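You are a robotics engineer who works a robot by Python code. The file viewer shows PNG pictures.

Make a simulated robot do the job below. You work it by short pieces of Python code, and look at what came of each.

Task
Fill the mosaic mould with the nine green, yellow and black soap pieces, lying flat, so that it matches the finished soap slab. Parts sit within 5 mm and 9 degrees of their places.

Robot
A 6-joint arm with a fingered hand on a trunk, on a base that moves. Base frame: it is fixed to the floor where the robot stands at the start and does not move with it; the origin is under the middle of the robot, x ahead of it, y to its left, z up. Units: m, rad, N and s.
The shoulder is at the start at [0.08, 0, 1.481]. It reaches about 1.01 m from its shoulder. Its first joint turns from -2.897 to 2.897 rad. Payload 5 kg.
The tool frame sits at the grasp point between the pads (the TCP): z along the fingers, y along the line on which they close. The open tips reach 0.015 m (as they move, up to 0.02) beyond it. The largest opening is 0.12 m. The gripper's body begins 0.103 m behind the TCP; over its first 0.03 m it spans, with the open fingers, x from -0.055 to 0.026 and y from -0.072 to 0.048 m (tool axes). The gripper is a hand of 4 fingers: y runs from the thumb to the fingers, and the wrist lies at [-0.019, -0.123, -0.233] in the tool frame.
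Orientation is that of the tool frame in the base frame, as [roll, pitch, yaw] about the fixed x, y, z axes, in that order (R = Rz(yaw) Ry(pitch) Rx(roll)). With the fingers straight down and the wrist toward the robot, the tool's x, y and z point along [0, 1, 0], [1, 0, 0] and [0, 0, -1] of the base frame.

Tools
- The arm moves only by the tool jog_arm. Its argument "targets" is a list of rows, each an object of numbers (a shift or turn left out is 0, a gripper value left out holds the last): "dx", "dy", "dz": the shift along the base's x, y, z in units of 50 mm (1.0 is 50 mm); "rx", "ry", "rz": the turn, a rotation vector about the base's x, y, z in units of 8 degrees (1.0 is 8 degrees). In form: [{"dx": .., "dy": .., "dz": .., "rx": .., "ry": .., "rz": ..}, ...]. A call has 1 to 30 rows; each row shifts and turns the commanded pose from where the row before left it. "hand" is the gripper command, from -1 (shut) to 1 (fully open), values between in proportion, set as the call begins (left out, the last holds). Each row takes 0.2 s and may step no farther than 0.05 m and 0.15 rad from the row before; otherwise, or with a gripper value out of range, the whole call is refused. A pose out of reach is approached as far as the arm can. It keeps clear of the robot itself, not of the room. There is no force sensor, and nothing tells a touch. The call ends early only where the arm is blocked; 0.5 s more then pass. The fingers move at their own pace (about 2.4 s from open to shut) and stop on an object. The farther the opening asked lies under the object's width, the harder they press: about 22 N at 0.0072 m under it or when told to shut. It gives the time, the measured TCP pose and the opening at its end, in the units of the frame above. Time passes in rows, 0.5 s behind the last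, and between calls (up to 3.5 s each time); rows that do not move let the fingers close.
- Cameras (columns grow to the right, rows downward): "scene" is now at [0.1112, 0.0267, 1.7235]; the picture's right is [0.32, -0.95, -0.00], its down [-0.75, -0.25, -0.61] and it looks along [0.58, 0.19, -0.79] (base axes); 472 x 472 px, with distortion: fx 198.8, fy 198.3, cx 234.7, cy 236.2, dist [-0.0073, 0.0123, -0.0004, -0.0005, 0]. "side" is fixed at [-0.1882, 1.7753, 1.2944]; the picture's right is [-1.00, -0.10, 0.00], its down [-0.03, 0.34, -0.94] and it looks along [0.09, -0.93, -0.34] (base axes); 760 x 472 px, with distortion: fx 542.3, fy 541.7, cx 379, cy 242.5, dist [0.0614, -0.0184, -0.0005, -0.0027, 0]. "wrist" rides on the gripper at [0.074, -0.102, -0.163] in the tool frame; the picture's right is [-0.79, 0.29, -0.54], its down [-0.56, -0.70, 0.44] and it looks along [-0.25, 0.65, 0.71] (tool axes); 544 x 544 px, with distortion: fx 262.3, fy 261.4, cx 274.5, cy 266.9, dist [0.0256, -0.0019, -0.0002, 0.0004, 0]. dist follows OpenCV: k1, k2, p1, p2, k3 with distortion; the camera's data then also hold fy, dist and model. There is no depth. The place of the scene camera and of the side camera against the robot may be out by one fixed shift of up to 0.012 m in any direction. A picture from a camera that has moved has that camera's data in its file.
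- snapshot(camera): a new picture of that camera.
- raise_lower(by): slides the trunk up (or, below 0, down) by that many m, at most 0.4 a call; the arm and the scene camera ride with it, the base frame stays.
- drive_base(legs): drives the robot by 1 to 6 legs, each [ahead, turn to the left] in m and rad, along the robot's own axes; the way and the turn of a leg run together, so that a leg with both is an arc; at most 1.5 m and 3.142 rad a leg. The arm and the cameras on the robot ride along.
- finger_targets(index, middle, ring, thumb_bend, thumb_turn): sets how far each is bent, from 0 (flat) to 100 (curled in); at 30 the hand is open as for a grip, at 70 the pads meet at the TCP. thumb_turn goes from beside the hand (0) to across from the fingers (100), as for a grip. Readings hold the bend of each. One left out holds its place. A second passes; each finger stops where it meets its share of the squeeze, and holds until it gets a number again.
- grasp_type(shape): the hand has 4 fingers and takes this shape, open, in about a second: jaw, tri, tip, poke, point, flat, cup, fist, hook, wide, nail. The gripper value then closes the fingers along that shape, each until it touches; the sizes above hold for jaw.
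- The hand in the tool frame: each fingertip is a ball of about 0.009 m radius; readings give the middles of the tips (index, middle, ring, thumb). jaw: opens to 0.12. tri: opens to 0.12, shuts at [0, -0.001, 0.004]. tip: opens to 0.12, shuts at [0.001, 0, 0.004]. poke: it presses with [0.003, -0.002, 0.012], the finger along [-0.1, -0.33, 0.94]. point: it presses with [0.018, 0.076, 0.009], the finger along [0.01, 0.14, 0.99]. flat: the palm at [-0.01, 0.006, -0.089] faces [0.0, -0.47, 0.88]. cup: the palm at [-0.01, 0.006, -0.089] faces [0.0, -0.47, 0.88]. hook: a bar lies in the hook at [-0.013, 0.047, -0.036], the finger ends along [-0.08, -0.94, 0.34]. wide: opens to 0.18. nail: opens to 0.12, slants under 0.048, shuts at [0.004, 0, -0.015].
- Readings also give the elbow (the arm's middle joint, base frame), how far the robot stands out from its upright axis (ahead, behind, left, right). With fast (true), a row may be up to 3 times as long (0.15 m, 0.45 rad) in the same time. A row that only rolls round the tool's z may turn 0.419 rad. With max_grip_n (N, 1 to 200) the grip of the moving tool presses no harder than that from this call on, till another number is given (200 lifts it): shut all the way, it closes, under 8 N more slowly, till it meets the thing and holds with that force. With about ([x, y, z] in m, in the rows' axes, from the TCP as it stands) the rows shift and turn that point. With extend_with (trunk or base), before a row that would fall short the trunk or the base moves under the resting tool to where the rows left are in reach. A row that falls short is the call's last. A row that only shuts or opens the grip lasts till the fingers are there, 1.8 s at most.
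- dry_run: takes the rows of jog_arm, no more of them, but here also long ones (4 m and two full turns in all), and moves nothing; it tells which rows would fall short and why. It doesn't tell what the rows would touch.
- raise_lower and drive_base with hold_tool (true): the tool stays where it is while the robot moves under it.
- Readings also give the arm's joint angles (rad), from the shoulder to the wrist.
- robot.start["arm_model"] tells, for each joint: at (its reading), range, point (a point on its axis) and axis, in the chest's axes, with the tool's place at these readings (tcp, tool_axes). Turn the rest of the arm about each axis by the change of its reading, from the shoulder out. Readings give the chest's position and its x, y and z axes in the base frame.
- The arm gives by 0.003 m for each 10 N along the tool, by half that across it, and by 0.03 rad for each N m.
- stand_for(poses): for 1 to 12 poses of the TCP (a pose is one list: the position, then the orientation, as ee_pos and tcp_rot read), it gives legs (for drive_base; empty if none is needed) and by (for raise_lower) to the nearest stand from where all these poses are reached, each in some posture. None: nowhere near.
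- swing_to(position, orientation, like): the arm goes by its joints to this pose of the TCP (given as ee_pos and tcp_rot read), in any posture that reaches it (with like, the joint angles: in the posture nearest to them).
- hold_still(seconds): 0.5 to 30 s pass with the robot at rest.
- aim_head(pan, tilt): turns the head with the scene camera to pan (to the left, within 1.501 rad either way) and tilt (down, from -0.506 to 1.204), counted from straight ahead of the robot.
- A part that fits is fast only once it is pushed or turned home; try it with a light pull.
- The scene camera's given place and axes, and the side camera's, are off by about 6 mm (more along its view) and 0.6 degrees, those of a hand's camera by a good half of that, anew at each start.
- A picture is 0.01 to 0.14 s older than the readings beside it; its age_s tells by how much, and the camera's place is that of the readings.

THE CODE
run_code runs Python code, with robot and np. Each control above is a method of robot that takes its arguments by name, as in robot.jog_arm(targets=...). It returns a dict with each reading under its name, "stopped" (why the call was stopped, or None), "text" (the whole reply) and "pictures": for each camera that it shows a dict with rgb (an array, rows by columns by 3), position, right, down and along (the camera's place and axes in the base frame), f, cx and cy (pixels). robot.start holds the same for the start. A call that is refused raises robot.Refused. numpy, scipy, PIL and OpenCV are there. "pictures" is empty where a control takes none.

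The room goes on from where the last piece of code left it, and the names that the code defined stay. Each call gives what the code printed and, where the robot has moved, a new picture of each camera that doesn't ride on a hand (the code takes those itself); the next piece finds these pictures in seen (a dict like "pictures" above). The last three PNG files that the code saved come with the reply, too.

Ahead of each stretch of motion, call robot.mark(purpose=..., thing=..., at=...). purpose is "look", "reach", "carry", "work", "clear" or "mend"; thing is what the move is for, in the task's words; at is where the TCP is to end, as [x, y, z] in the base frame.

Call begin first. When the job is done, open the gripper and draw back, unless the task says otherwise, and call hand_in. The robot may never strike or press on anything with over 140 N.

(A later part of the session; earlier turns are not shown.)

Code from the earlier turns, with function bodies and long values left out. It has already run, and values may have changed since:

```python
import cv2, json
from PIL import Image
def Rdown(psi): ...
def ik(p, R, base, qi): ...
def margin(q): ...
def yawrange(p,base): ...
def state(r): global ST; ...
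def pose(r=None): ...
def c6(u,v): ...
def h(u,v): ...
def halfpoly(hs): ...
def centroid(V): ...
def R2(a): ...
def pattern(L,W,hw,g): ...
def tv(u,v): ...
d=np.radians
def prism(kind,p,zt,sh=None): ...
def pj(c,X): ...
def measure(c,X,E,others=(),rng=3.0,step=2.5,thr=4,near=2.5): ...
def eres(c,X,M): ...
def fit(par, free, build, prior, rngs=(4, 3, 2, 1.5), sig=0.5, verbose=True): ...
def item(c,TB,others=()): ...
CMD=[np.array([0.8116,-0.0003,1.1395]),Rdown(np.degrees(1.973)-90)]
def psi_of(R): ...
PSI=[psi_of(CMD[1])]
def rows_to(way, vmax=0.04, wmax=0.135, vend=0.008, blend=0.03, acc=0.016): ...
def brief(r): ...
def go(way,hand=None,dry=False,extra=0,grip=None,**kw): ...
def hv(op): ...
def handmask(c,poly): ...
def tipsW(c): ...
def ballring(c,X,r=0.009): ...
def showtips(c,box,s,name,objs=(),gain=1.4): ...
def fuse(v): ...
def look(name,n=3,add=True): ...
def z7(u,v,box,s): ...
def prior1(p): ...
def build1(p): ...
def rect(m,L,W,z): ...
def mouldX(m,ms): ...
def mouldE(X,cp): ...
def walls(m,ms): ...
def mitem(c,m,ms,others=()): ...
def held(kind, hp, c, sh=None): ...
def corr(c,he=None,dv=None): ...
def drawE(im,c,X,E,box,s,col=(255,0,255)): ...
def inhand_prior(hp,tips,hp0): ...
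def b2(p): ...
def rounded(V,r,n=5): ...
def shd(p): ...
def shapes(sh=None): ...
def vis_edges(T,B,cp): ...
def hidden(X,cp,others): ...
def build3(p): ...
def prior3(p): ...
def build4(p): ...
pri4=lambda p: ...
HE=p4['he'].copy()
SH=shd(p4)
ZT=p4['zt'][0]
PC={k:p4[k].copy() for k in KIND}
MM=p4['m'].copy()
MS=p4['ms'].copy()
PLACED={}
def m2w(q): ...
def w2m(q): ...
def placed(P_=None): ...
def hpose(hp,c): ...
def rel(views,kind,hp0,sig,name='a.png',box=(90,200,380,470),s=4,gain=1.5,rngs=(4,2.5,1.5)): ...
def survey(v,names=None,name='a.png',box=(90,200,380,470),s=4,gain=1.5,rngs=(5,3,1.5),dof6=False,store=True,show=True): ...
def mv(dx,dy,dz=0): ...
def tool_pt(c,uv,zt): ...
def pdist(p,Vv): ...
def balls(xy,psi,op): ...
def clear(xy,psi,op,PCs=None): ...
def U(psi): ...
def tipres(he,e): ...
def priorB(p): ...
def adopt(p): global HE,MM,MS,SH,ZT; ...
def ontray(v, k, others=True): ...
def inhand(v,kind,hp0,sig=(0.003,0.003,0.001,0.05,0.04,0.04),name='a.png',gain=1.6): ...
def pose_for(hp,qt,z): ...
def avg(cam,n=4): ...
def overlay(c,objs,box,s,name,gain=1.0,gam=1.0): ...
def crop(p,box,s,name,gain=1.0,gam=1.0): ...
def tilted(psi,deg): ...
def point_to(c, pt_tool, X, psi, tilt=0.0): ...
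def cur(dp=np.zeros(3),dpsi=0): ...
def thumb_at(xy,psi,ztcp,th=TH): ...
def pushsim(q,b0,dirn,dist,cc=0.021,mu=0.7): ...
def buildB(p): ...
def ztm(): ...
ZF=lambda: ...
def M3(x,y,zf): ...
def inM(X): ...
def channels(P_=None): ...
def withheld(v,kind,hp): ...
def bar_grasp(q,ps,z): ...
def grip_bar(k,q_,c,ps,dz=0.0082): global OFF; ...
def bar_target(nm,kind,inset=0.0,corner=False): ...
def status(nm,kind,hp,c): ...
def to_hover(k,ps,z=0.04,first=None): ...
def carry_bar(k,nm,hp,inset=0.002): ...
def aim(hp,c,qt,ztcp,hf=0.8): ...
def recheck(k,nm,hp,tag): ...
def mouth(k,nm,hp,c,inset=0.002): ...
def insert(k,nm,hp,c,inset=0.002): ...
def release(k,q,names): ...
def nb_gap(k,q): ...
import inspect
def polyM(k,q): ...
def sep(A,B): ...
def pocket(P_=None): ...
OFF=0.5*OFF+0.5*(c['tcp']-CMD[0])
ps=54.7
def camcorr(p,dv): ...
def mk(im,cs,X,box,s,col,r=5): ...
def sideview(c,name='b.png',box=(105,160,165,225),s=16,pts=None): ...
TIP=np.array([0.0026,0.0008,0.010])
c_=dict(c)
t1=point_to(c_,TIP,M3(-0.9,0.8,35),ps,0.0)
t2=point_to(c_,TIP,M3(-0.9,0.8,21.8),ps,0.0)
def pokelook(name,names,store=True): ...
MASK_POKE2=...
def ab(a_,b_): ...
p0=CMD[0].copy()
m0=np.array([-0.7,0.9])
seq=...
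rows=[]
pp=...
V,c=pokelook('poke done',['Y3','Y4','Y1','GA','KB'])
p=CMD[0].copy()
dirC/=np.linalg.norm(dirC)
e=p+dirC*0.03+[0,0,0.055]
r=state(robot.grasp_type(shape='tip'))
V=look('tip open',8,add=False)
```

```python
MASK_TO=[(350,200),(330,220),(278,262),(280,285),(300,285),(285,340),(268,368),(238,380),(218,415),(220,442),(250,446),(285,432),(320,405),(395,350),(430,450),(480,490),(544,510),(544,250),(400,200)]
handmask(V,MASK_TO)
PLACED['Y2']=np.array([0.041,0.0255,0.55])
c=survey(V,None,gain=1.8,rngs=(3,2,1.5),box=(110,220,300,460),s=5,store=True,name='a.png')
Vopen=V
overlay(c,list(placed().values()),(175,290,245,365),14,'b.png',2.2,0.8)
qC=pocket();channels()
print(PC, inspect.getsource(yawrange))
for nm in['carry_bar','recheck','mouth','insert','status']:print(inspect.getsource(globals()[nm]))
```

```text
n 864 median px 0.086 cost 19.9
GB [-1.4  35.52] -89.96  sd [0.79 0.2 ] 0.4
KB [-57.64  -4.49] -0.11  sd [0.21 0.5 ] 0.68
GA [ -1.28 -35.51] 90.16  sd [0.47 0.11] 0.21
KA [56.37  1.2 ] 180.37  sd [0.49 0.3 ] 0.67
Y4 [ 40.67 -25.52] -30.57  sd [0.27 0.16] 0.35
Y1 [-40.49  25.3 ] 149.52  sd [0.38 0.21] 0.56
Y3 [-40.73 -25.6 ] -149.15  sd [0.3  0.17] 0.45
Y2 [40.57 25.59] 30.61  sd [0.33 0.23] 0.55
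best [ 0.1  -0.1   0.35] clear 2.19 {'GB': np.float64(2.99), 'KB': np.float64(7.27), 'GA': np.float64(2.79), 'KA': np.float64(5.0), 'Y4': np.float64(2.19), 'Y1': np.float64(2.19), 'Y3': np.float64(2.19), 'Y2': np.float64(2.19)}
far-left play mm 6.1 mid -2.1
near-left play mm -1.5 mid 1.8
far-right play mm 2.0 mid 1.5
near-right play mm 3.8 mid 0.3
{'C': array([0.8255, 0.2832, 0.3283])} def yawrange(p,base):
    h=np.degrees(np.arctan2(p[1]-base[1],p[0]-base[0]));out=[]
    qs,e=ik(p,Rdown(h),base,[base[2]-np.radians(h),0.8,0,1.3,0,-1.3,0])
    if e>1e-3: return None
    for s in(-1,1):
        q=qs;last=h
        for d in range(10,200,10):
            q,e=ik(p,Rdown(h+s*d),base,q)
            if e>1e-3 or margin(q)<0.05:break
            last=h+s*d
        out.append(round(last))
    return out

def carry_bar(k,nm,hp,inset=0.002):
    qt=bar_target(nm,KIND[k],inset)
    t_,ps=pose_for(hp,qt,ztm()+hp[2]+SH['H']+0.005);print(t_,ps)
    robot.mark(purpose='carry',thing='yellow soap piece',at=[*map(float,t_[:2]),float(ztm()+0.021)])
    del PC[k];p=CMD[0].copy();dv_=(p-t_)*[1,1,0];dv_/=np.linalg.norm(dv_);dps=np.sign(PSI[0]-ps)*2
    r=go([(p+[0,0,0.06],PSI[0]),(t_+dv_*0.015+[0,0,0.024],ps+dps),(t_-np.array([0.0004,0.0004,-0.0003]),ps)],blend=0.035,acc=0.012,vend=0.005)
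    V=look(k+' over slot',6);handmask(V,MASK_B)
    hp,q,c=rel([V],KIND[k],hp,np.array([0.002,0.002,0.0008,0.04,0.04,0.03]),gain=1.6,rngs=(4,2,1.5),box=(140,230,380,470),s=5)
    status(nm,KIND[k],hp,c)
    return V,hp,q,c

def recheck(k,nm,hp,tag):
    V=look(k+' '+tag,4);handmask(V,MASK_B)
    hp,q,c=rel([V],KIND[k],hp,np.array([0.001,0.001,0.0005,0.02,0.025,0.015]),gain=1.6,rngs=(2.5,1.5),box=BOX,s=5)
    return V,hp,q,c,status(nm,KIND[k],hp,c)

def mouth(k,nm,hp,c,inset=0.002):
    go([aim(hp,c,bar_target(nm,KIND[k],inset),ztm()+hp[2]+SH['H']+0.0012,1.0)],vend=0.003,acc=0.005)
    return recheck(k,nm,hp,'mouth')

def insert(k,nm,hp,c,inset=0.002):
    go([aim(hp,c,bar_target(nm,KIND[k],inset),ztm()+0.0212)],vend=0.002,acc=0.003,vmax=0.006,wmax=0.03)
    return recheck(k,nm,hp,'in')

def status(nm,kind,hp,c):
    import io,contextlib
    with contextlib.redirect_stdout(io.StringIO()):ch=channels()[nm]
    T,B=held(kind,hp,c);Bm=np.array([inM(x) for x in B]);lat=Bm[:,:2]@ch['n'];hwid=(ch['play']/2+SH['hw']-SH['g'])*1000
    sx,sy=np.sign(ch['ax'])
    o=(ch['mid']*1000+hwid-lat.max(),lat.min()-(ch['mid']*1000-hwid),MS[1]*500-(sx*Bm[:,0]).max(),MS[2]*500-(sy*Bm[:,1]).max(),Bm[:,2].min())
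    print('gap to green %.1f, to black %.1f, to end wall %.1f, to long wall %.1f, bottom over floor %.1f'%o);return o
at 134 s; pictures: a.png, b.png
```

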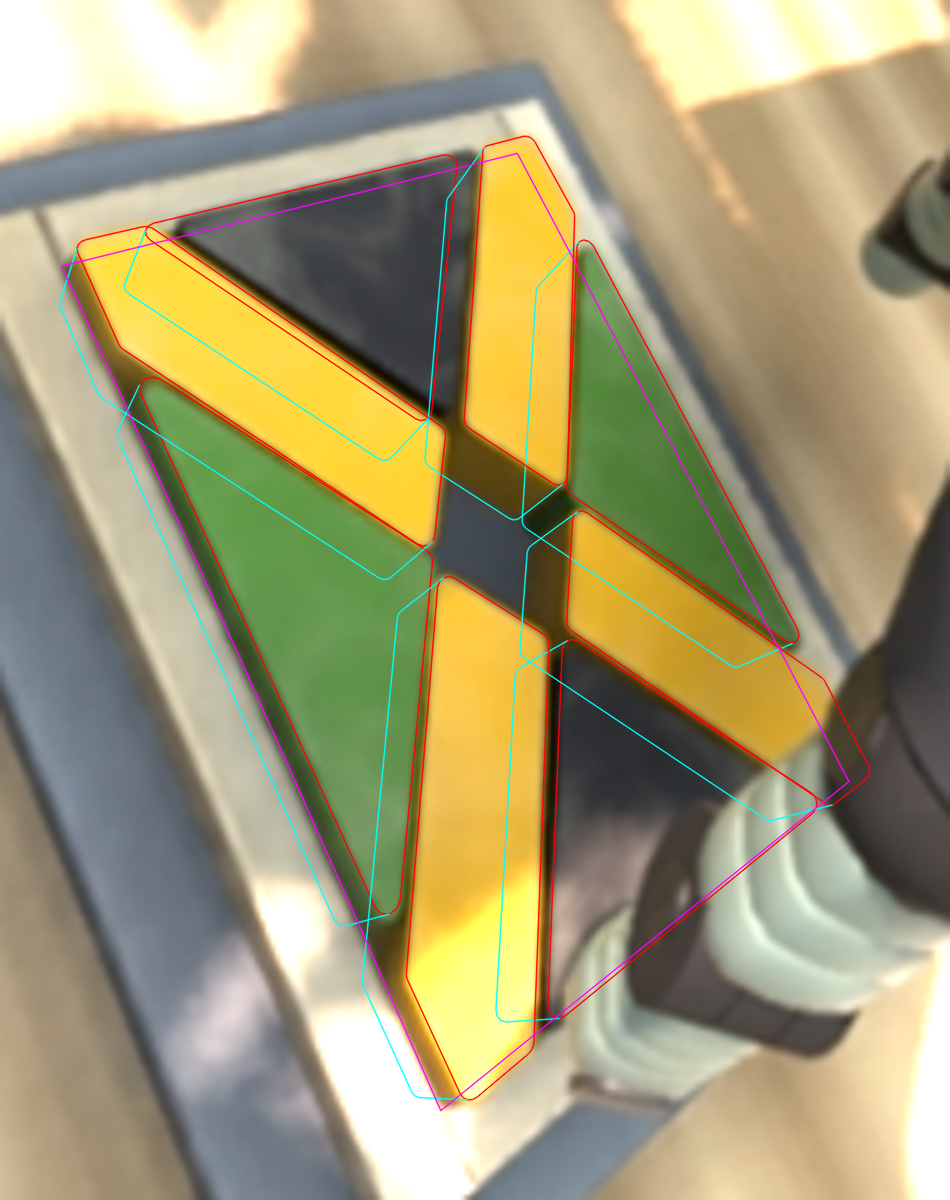

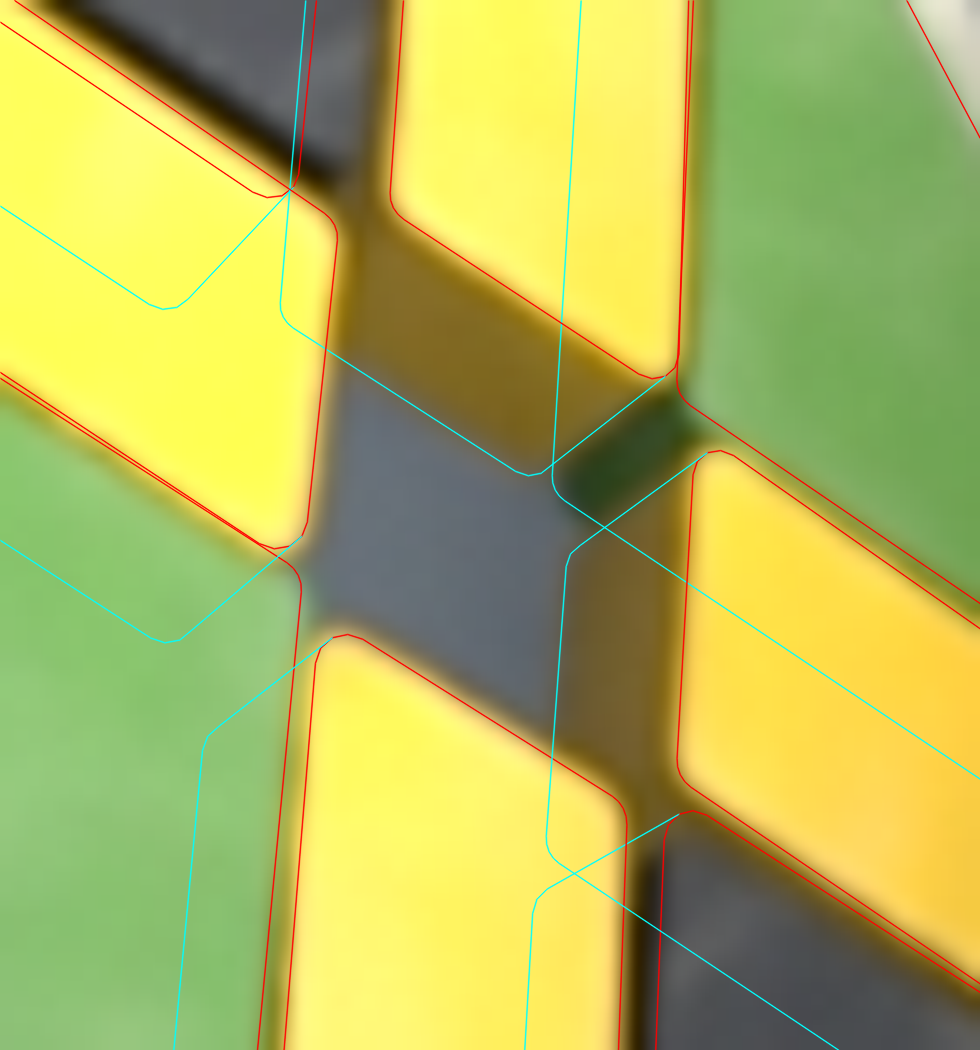

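```python
PLACED.update(KB=np.array([-0.0577,0.0011,0.003]),KA=np.array([0.0575,0.0004,3.139]),GA=np.array([-0.0003,-0.0356,1.5736]),GB=np.array([0.0,0.0356,-1.5705]))
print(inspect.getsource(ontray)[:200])
ps=np.degrees(PC['C'][2])+58.6
tgt=np.r_[PC['C'][:2]+U(ps)*0.001,ZT+0.040]
robot.mark(purpose='reach',thing='yellow centre soap piece',at=[*map(float,tgt[:2]),float(ZT+0.008)])
p=CMD[0].copy();dv_=(p-tgt)*[1,1,0];dv_/=np.linalg.norm(dv_)
way=[(tgt+dv_*0.04+[0,0,0.025],ps-3),(tgt-OFF,ps)]
go(way,blend=0.03,acc=0.012,dry=True)
r=go(way,blend=0.03,acc=0.012,hand=hv(0.036),vend=0.006)
V=look('C hover',6)
c=corr(V)
showtips(c,(180,230,360,430),5,'a.png',[prism('C',PC['C'],ZT)],1.0)
```

```text
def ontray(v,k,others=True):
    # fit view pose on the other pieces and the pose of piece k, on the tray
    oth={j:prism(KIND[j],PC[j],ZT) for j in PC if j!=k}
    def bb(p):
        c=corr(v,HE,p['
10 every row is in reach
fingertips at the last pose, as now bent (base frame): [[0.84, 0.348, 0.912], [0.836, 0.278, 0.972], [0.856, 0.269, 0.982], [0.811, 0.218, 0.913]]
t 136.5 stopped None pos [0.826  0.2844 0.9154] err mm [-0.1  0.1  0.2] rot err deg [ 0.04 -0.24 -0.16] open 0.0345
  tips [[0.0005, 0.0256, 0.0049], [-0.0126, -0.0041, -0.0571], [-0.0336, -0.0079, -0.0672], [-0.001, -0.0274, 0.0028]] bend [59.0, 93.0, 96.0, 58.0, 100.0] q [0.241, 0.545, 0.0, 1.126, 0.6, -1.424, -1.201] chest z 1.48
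at 136 s; pictures: scene, side, a.png
```

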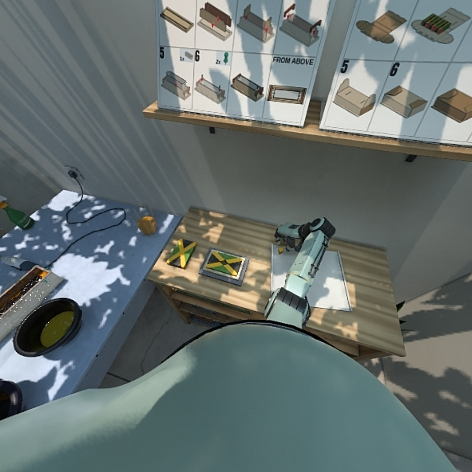

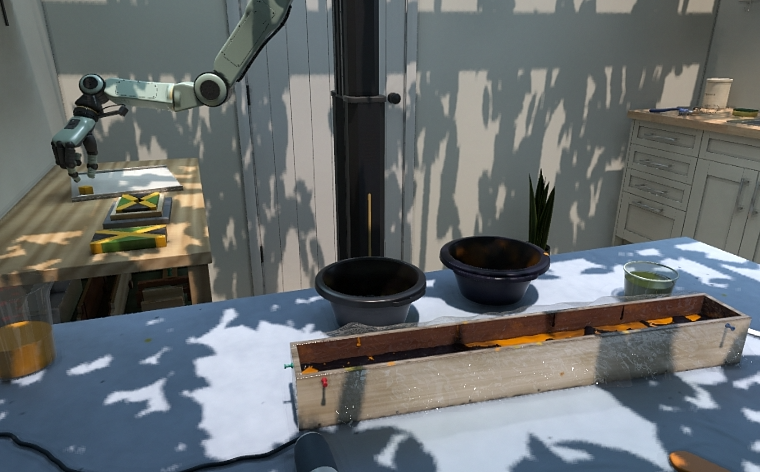

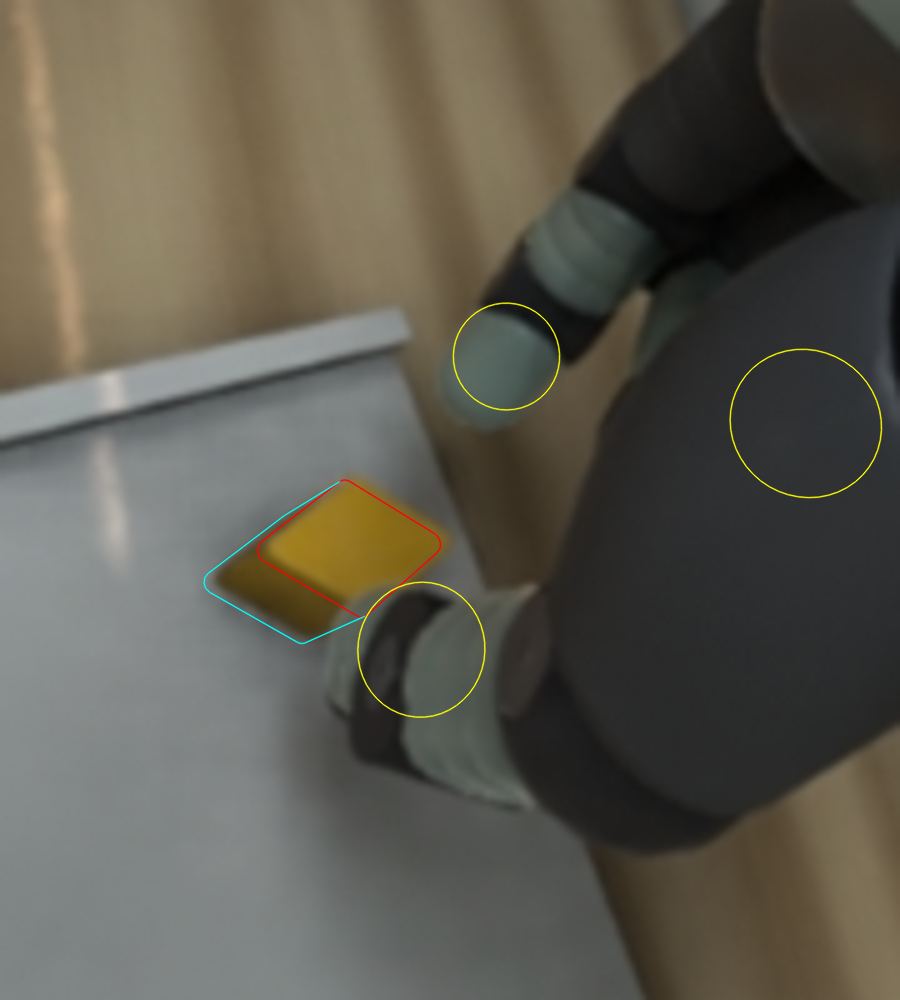

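```python
V=look('C hover',12,add=False)
MASK_T36=[(350,200),(330,220),(300,250),(274,285),(264,302),(268,318),(285,319),(287,342),(256,343),(246,349),(242,366),(248,386),(285,396),(320,405),(395,350),(430,450),(480,490),(544,510),(544,250),(400,200)]
handmask(V,MASK_T36)
def onC(v,q0,freez=False):
    pl=placed()
    def bb(p):
        c=corr(v,HE,p['dv']);me=prism('C',p['q'],ZT+p['z'][0])
        return [item(c,me),mitem(c,MM,MS,list(pl.values()))]+[item(c,pl[k],[pl[j] for j in pl if j!=k]+walls(MM,MS)) for k in pl if k[0]=='Y']
    p=fit(dict(q=q0,z=[0.0],dv=np.zeros(6)),['q','dv','z'],bb,lambda p:np.r_[(p['q']-q0)/[0.005,0.005,0.1],p['dv'][:3]/0.0007,p['dv'][3:]/0.0015,p['z']/(0.003 if freez else 1e-5)],rngs=(4,3,2))
    v['dv']=p['dv'];c=corr(v,HE,p['dv'])
    hp=np.r_[(np.r_[p['q'][:2],ZT+p['z'][0]]-c['tcp'])@c['Rt'],p['q'][2]-d(psi_of(c['Rt'])),0,0]
    print(p['q'],'moved mm',((p['q']-q0)[:2]*1000).round(1),'deg',np.degrees(p['q'][2]-q0[2]).round(1),'z',p['z']*1000,fit.sd['z']*1000,'hp',(hp[:3]*1000).round(1),np.degrees(hp[3]).round(1),'act-cmd',((c['tcp']-CMD[0])*1000).round(1),'dv',(p['dv']*1000).round(1))
    return p['q'],hp,c
onC(V,PC['C'],True)
q_,hp,c=onC(V,PC['C'])
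box=np.array((210,280,305,395));s=10
im=overlay(c,[prism('C',q_,ZT)],box,s,None,2.0,0.8)
for t in(c['tips'][0]+[0,-0.002,0.0055],c['tips'][3]+[0,-0.0007,0.0055]):
    uv=(pj(c,ballring(c,c['tcp']+c['Rt']@t))-box[:2]+.5)*s-.5;cv2.polylines(im,[(uv*16).astype(np.int32)],True,(255,0,255),1,cv2.LINE_AA,4)
Image.fromarray(im).save('a.png')
overlay(c,[prism('C',q_,ZT)]+list(placed().values()),(0,0,544,544),2,'b.png',1.3)
```

```text
n 453 median px 0.143 cost 22.1
[0.8267 0.2833 0.3263] moved mm [1.1 0.1] deg -0.1 z [-0.2062] [2.2642] hp [-1.2  0.3 40.1] -58.6 act-cmd [-0.8 -1.1  0.8] dv [-1.1 -1.2  0.4 -0.4  0.5  1.3]
n 453 median px 0.143 cost 22.1
[0.8266 0.2832 0.3256] moved mm [1. 0.] deg -0.2 z [-0.] [0.01] hp [-1.2  0.2 39.9] -58.7 act-cmd [-0.8 -1.1  0.8] dv [-1.1 -1.2  0.4 -0.4  0.4  1.3]
at 136 s; pictures: a.png, b.png
```

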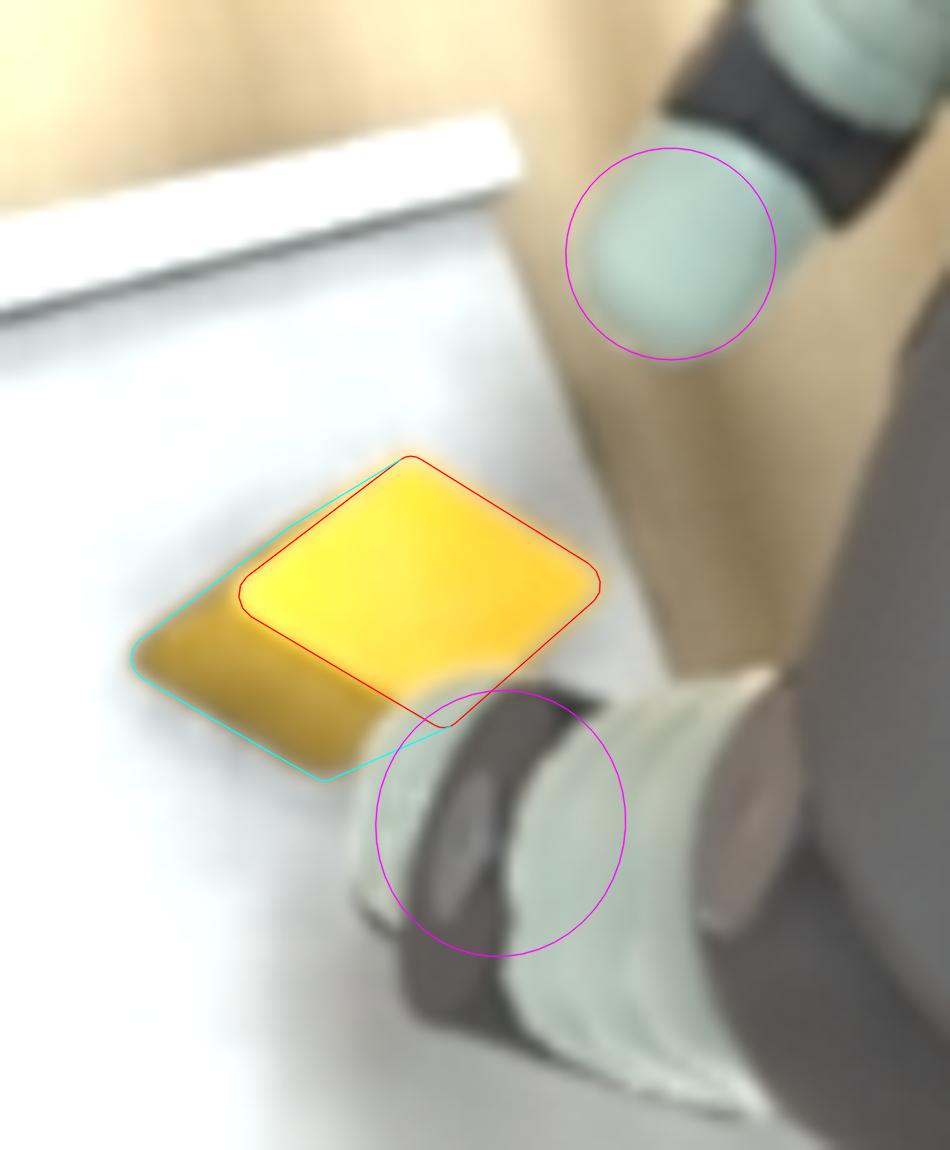

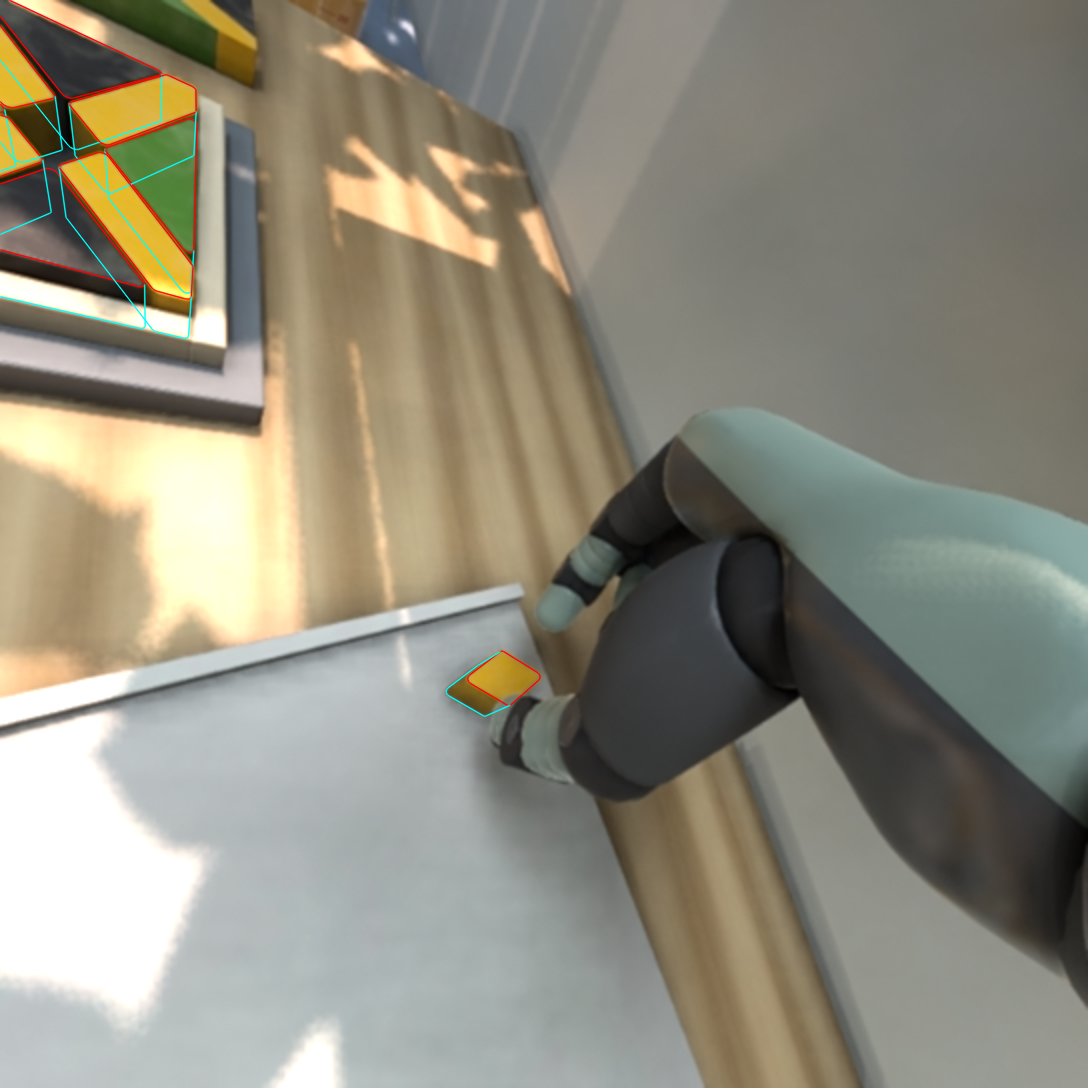

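```python
PC['C']=q_;OFFc=0.7*(c['tcp']-CMD[0])+0.3*OFF
ps=np.degrees(q_[2])+58.6+0.1
tgt=np.r_[q_[:2]-(Rdown(ps)@[0.0003,-0.0013,0])[:2],ZT+0.0080]
robot.mark(purpose='reach',thing='yellow centre soap piece',at=[*map(float,tgt)])
r=go([(tgt-OFFc,ps)],vend=0.005,acc=0.008)
V=look('C around',6,add=False);handmask(V,MASK_T36)
q_,hp,c=onC(V,PC['C'])
def showC(c,TB,box=(225,285,315,385),s=11,name='a.png',gain=1.9):
    box=np.array(box);im=overlay(c,TB,box,s,None,gain,0.8)
    for t in(c['tips'][0]+[0,-0.002,0.0055],c['tips'][3]+[0,-0.0007,0.0055]):
        uv=(pj(c,ballring(c,c['tcp']+c['Rt']@t))-box[:2]+.5)*s-.5;cv2.polylines(im,[(uv*16).astype(np.int32)],True,(255,0,255),1,cv2.LINE_AA,4)
    Image.fromarray(im).save(name)
showC(c,[prism('C',q_,ZT)])
if abs(hp[0]-0.0003)<0.0015 and abs(hp[1]+0.0013)<0.002 and 0.0065<hp[2]<0.0092:
    r=go([cur()],hand=-1,grip=8)
    V=look('C gripped',8,add=False);c=corr(V,HE,c['dv'] if 'dv' in c else None)
    showC(c,[prism('C',q_,ZT)],name='b.png')
```

```text
t 137.7 stopped None pos [0.8274 0.2859 0.8835] err mm [-0.4  0.7  0.2] rot err deg [ 0.06 -0.13 -0.22] open 0.0353
  tips [[0.0006, 0.0271, 0.0046], [-0.0116, -0.0042, -0.0565], [-0.0328, -0.0074, -0.0651], [-0.0005, -0.0278, 0.0039]] bend [57.0, 93.0, 95.0, 59.0, 100.0] q [0.239, 0.557, 0.0, 1.011, 0.611, -1.337, -1.258] chest z 1.48
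n 452 median px 0.202 cost 22.4
[0.8267 0.2831 0.3247] moved mm [ 0.1 -0.1] deg -0.1 z [-0.] [0.01] hp [ 0.1 -1.3  8. ] -58.6 act-cmd [-0.7 -1.   0.8] dv [-0.5 -1.1  0.3 -0.6  0.1  1. ]
t 139.4 stopped None pos [0.8273 0.2858 0.8837] err mm [-0.5  0.6  0.4] rot err deg [ 0.04 -0.24 -0.22] open 0.0181
  tips [[0.0023, 0.0171, 0.0052], [-0.011, -0.0042, -0.0628], [-0.033, -0.0074, -0.0721], [0.0001, -0.0182, 0.0039]] bend [64.0, 97.0, 99.0, 64.0, 100.0] q [0.239, 0.557, 0.0, 1.012, 0.609, -1.339, -1.258] chest z 1.48
at 139 s; pictures: scene, side, a.png, b.png
```

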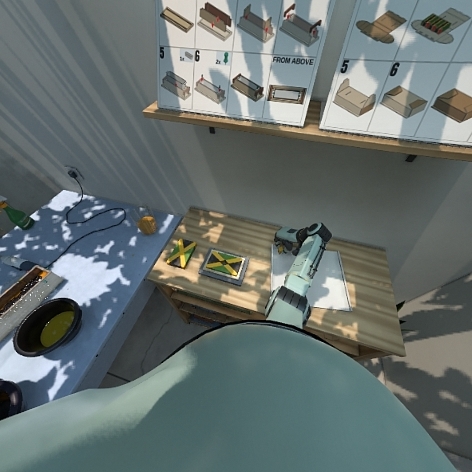

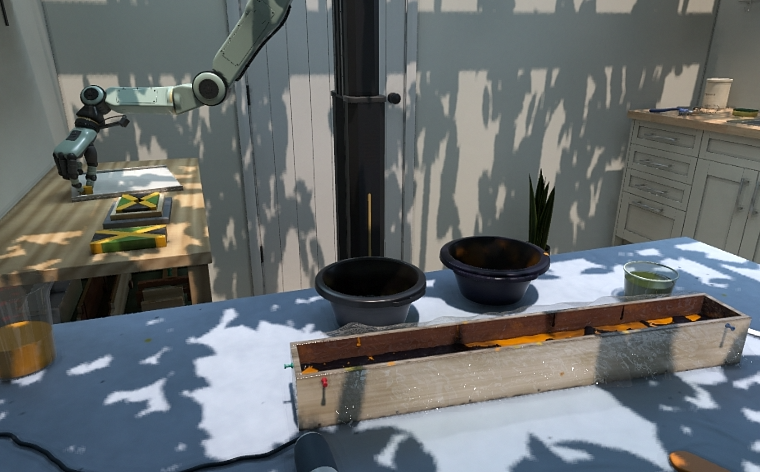

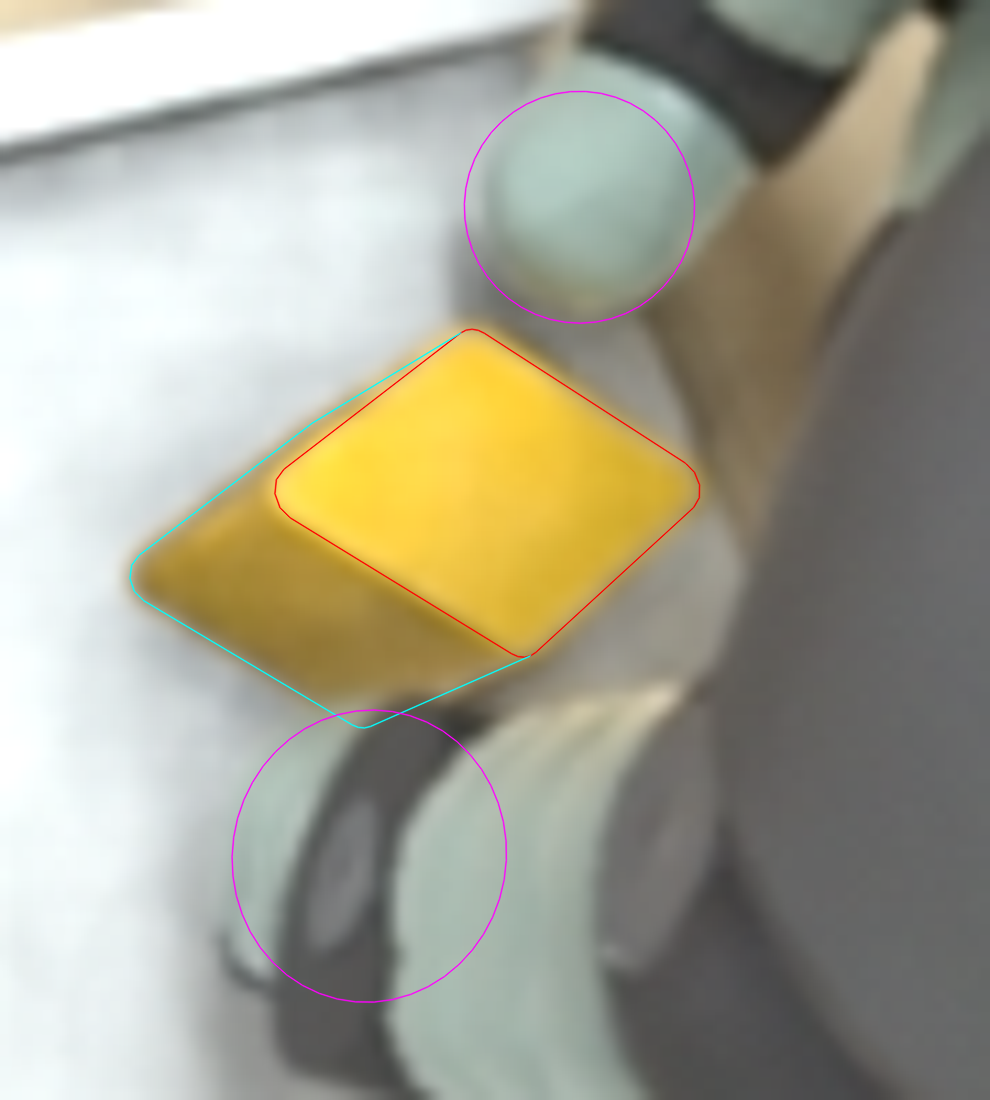

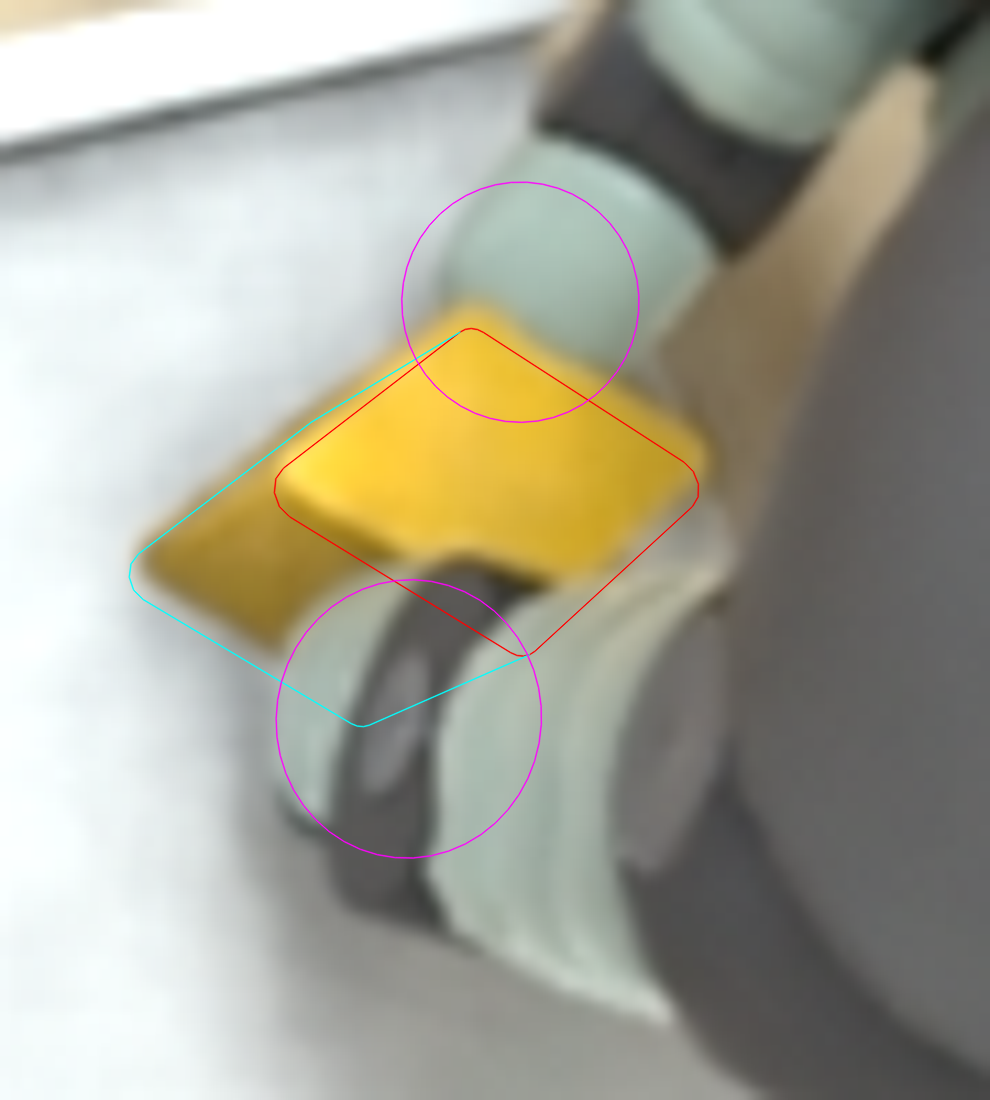

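```python
MASK_TC=[(350,200),(330,220),(300,250),(272,285),(262,308),(266,311),(271,311),(284,319),(289,318),(292,330),(280,336),(272,334),(266,333),(253,337),(247,346),(247,362),(255,372),(285,390),(320,405),(395,350),(430,450),(480,490),(544,510),(544,250),(400,200)]
handmask(V,MASK_TC)
q_,hp,c=onC(V,q_+[0.0004,0.0016,0])
hp=inhand(V,'C',hp,sig=(0.001,0.001,0.0005,0.03,0.03,0.03),name=None)
qt=np.array([0.0001,-0.0001,0.005])
t_,ps=pose_for(hp,qt,ztm()+hp[2]+SH['H']+0.005);print(t_,ps)
assert -30<ps<10
p=CMD[0].copy();dv_=(p-t_)*[1,1,0];dv_/=np.linalg.norm(dv_)
way=[(p+[0,0,0.06],PSI[0]-3),(t_+dv_*0.015+[0,0,0.024],ps+2),(t_-np.array([0.0002,0.0002,0.0003]),ps)]
go(way,blend=0.035,acc=0.012,vend=0.005,dry=True)
showC(c,[held('C',hp,c)])
```

```text
n 450 median px 0.233 cost 24.7
[0.8273 0.285  0.3538] moved mm [0.2 0.4] deg 1.7 z [-0.] [0.01] hp [0.1 0.8 8.1] -57.0 act-cmd [-0.6 -1.   1. ] dv [-0.4 -1.1  0.3 -0.3 -0.   1. ]
n 26 median px 0.115 cost 1.0
hp [0.2 0.9 8.2] [-57.1   0.8  -0.3]
[0.5795 0.4422 0.9221] -9.549415050594035
16 every row is in reach
fingertips at the last pose, as now bent (base frame): [[0.596, 0.441, 0.918], [0.573, 0.432, 0.986], [0.565, 0.411, 0.995], [0.561, 0.445, 0.92]]
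at 139 s; pictures: scene, side, a.png
```

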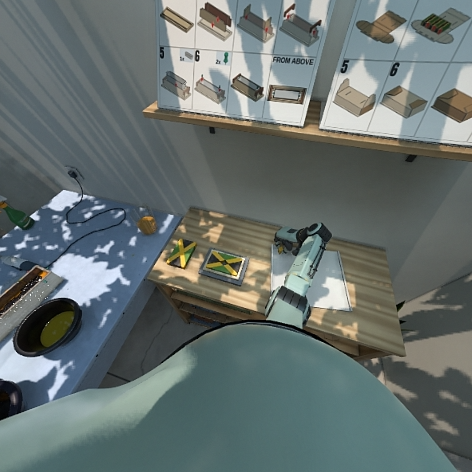

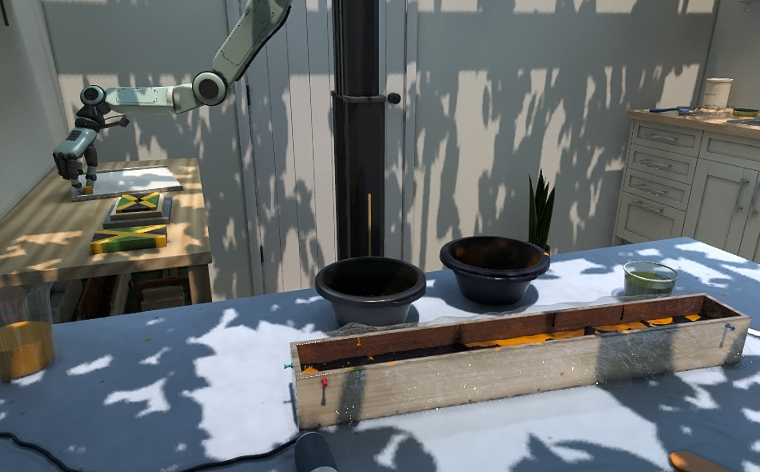

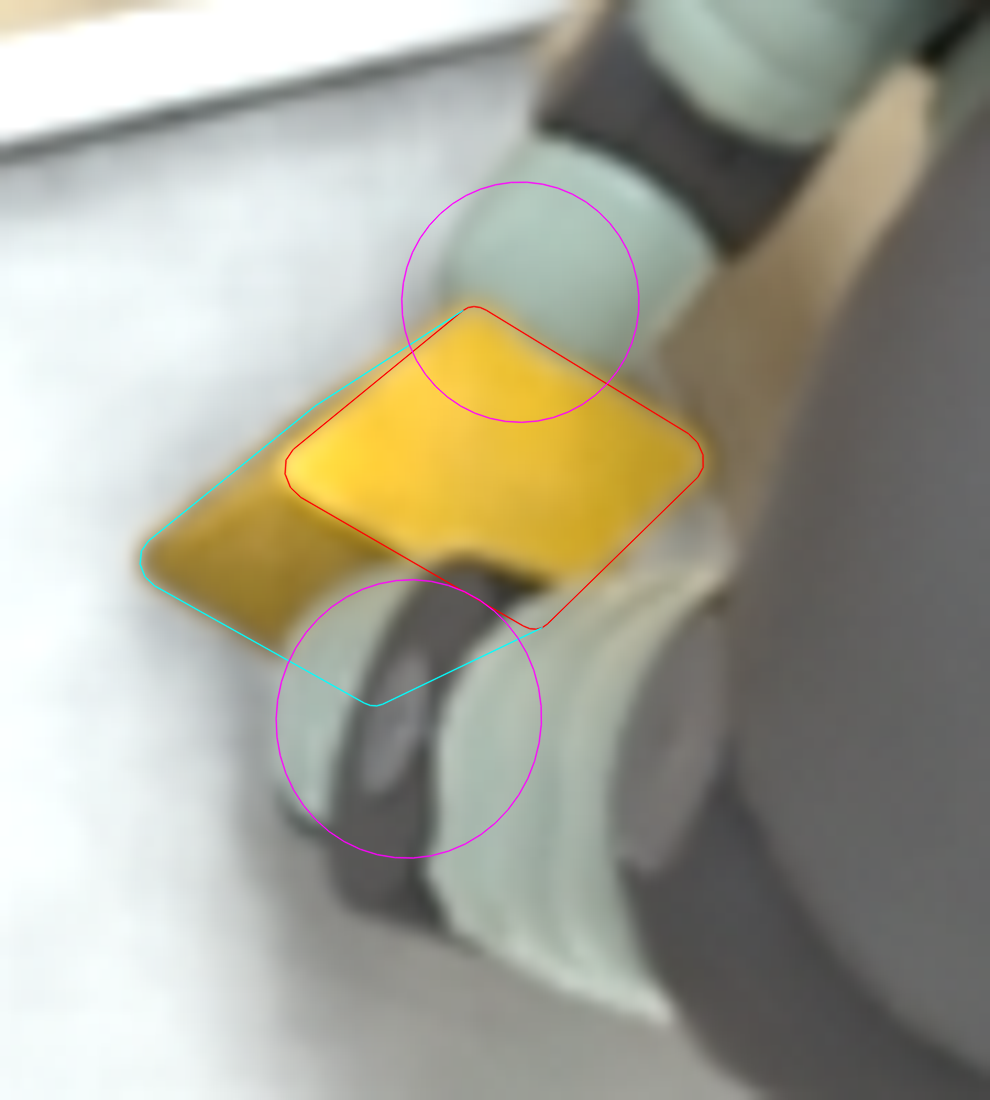

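```python
way[-1]=(way[-1][0]+[0,0,0.001],ps)
robot.mark(purpose='carry',thing='yellow centre soap piece',at=[*map(float,t_[:2]),float(ztm()+0.021)])
r=go(way,blend=0.035,acc=0.012,vend=0.005)
PCold=dict(PC);PC.pop('C',None)
V=look('C over pocket',8);handmask(V,MASK_TC)
hp,q,c=rel([V],'C',hp,np.array([0.002,0.002,0.0008,0.05,0.05,0.08]),gain=1.6,rngs=(4,2,1.5),box=(130,220,380,470),s=4,name='b.png')
showC(c,[held('C',hp,c)]+list(placed().values()),box=(215,285,315,385),s=10,gain=1.6)
crop(c,(215,285,315,385),10,'c.png',1.6,0.8)
```

```text
t 143.0 stopped None pos [0.5787 0.4422 0.9236] err mm [-0.6  0.2  0.8] rot err deg [-0.09 -0.19  0.16] open 0.0174
  tips [[0.0023, 0.0171, 0.0052], [-0.0111, -0.0024, -0.0687], [-0.0332, -0.0046, -0.0781], [0.0018, -0.0189, 0.0041]] bend [64.0, 100.0, 100.0, 65.0, 100.0] q [-0.651, 0.152, 0.0, 1.742, -0.606, -1.627, 1.1] chest z 1.48
n 744 median px 0.145 cost 48.5
hp mm [0.6 0.7 8.3] deg [-57.5   1.5   2.2] sd [0.7 0.5 0.7] [1.9 1.5 2.5] dv [ 1.2 -0.8 -0.4 -0.6 -1.  -0.9]
in mould frame mm [ 0.44 -0.06] yaw 0.0 bottom over floor 29.9 31.5 act-cmd [ 0.5 -0.5  0.8]
tips in mould frame [array([ 7.8, 14.7, 47.4]), array([  8.5,  -9.2, 121.2]), array([-11.1, -16. ,  48.4])] (z: ball bottom over floor)
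at 143 s; pictures: scene, side, b.png, a.png, c.png
```

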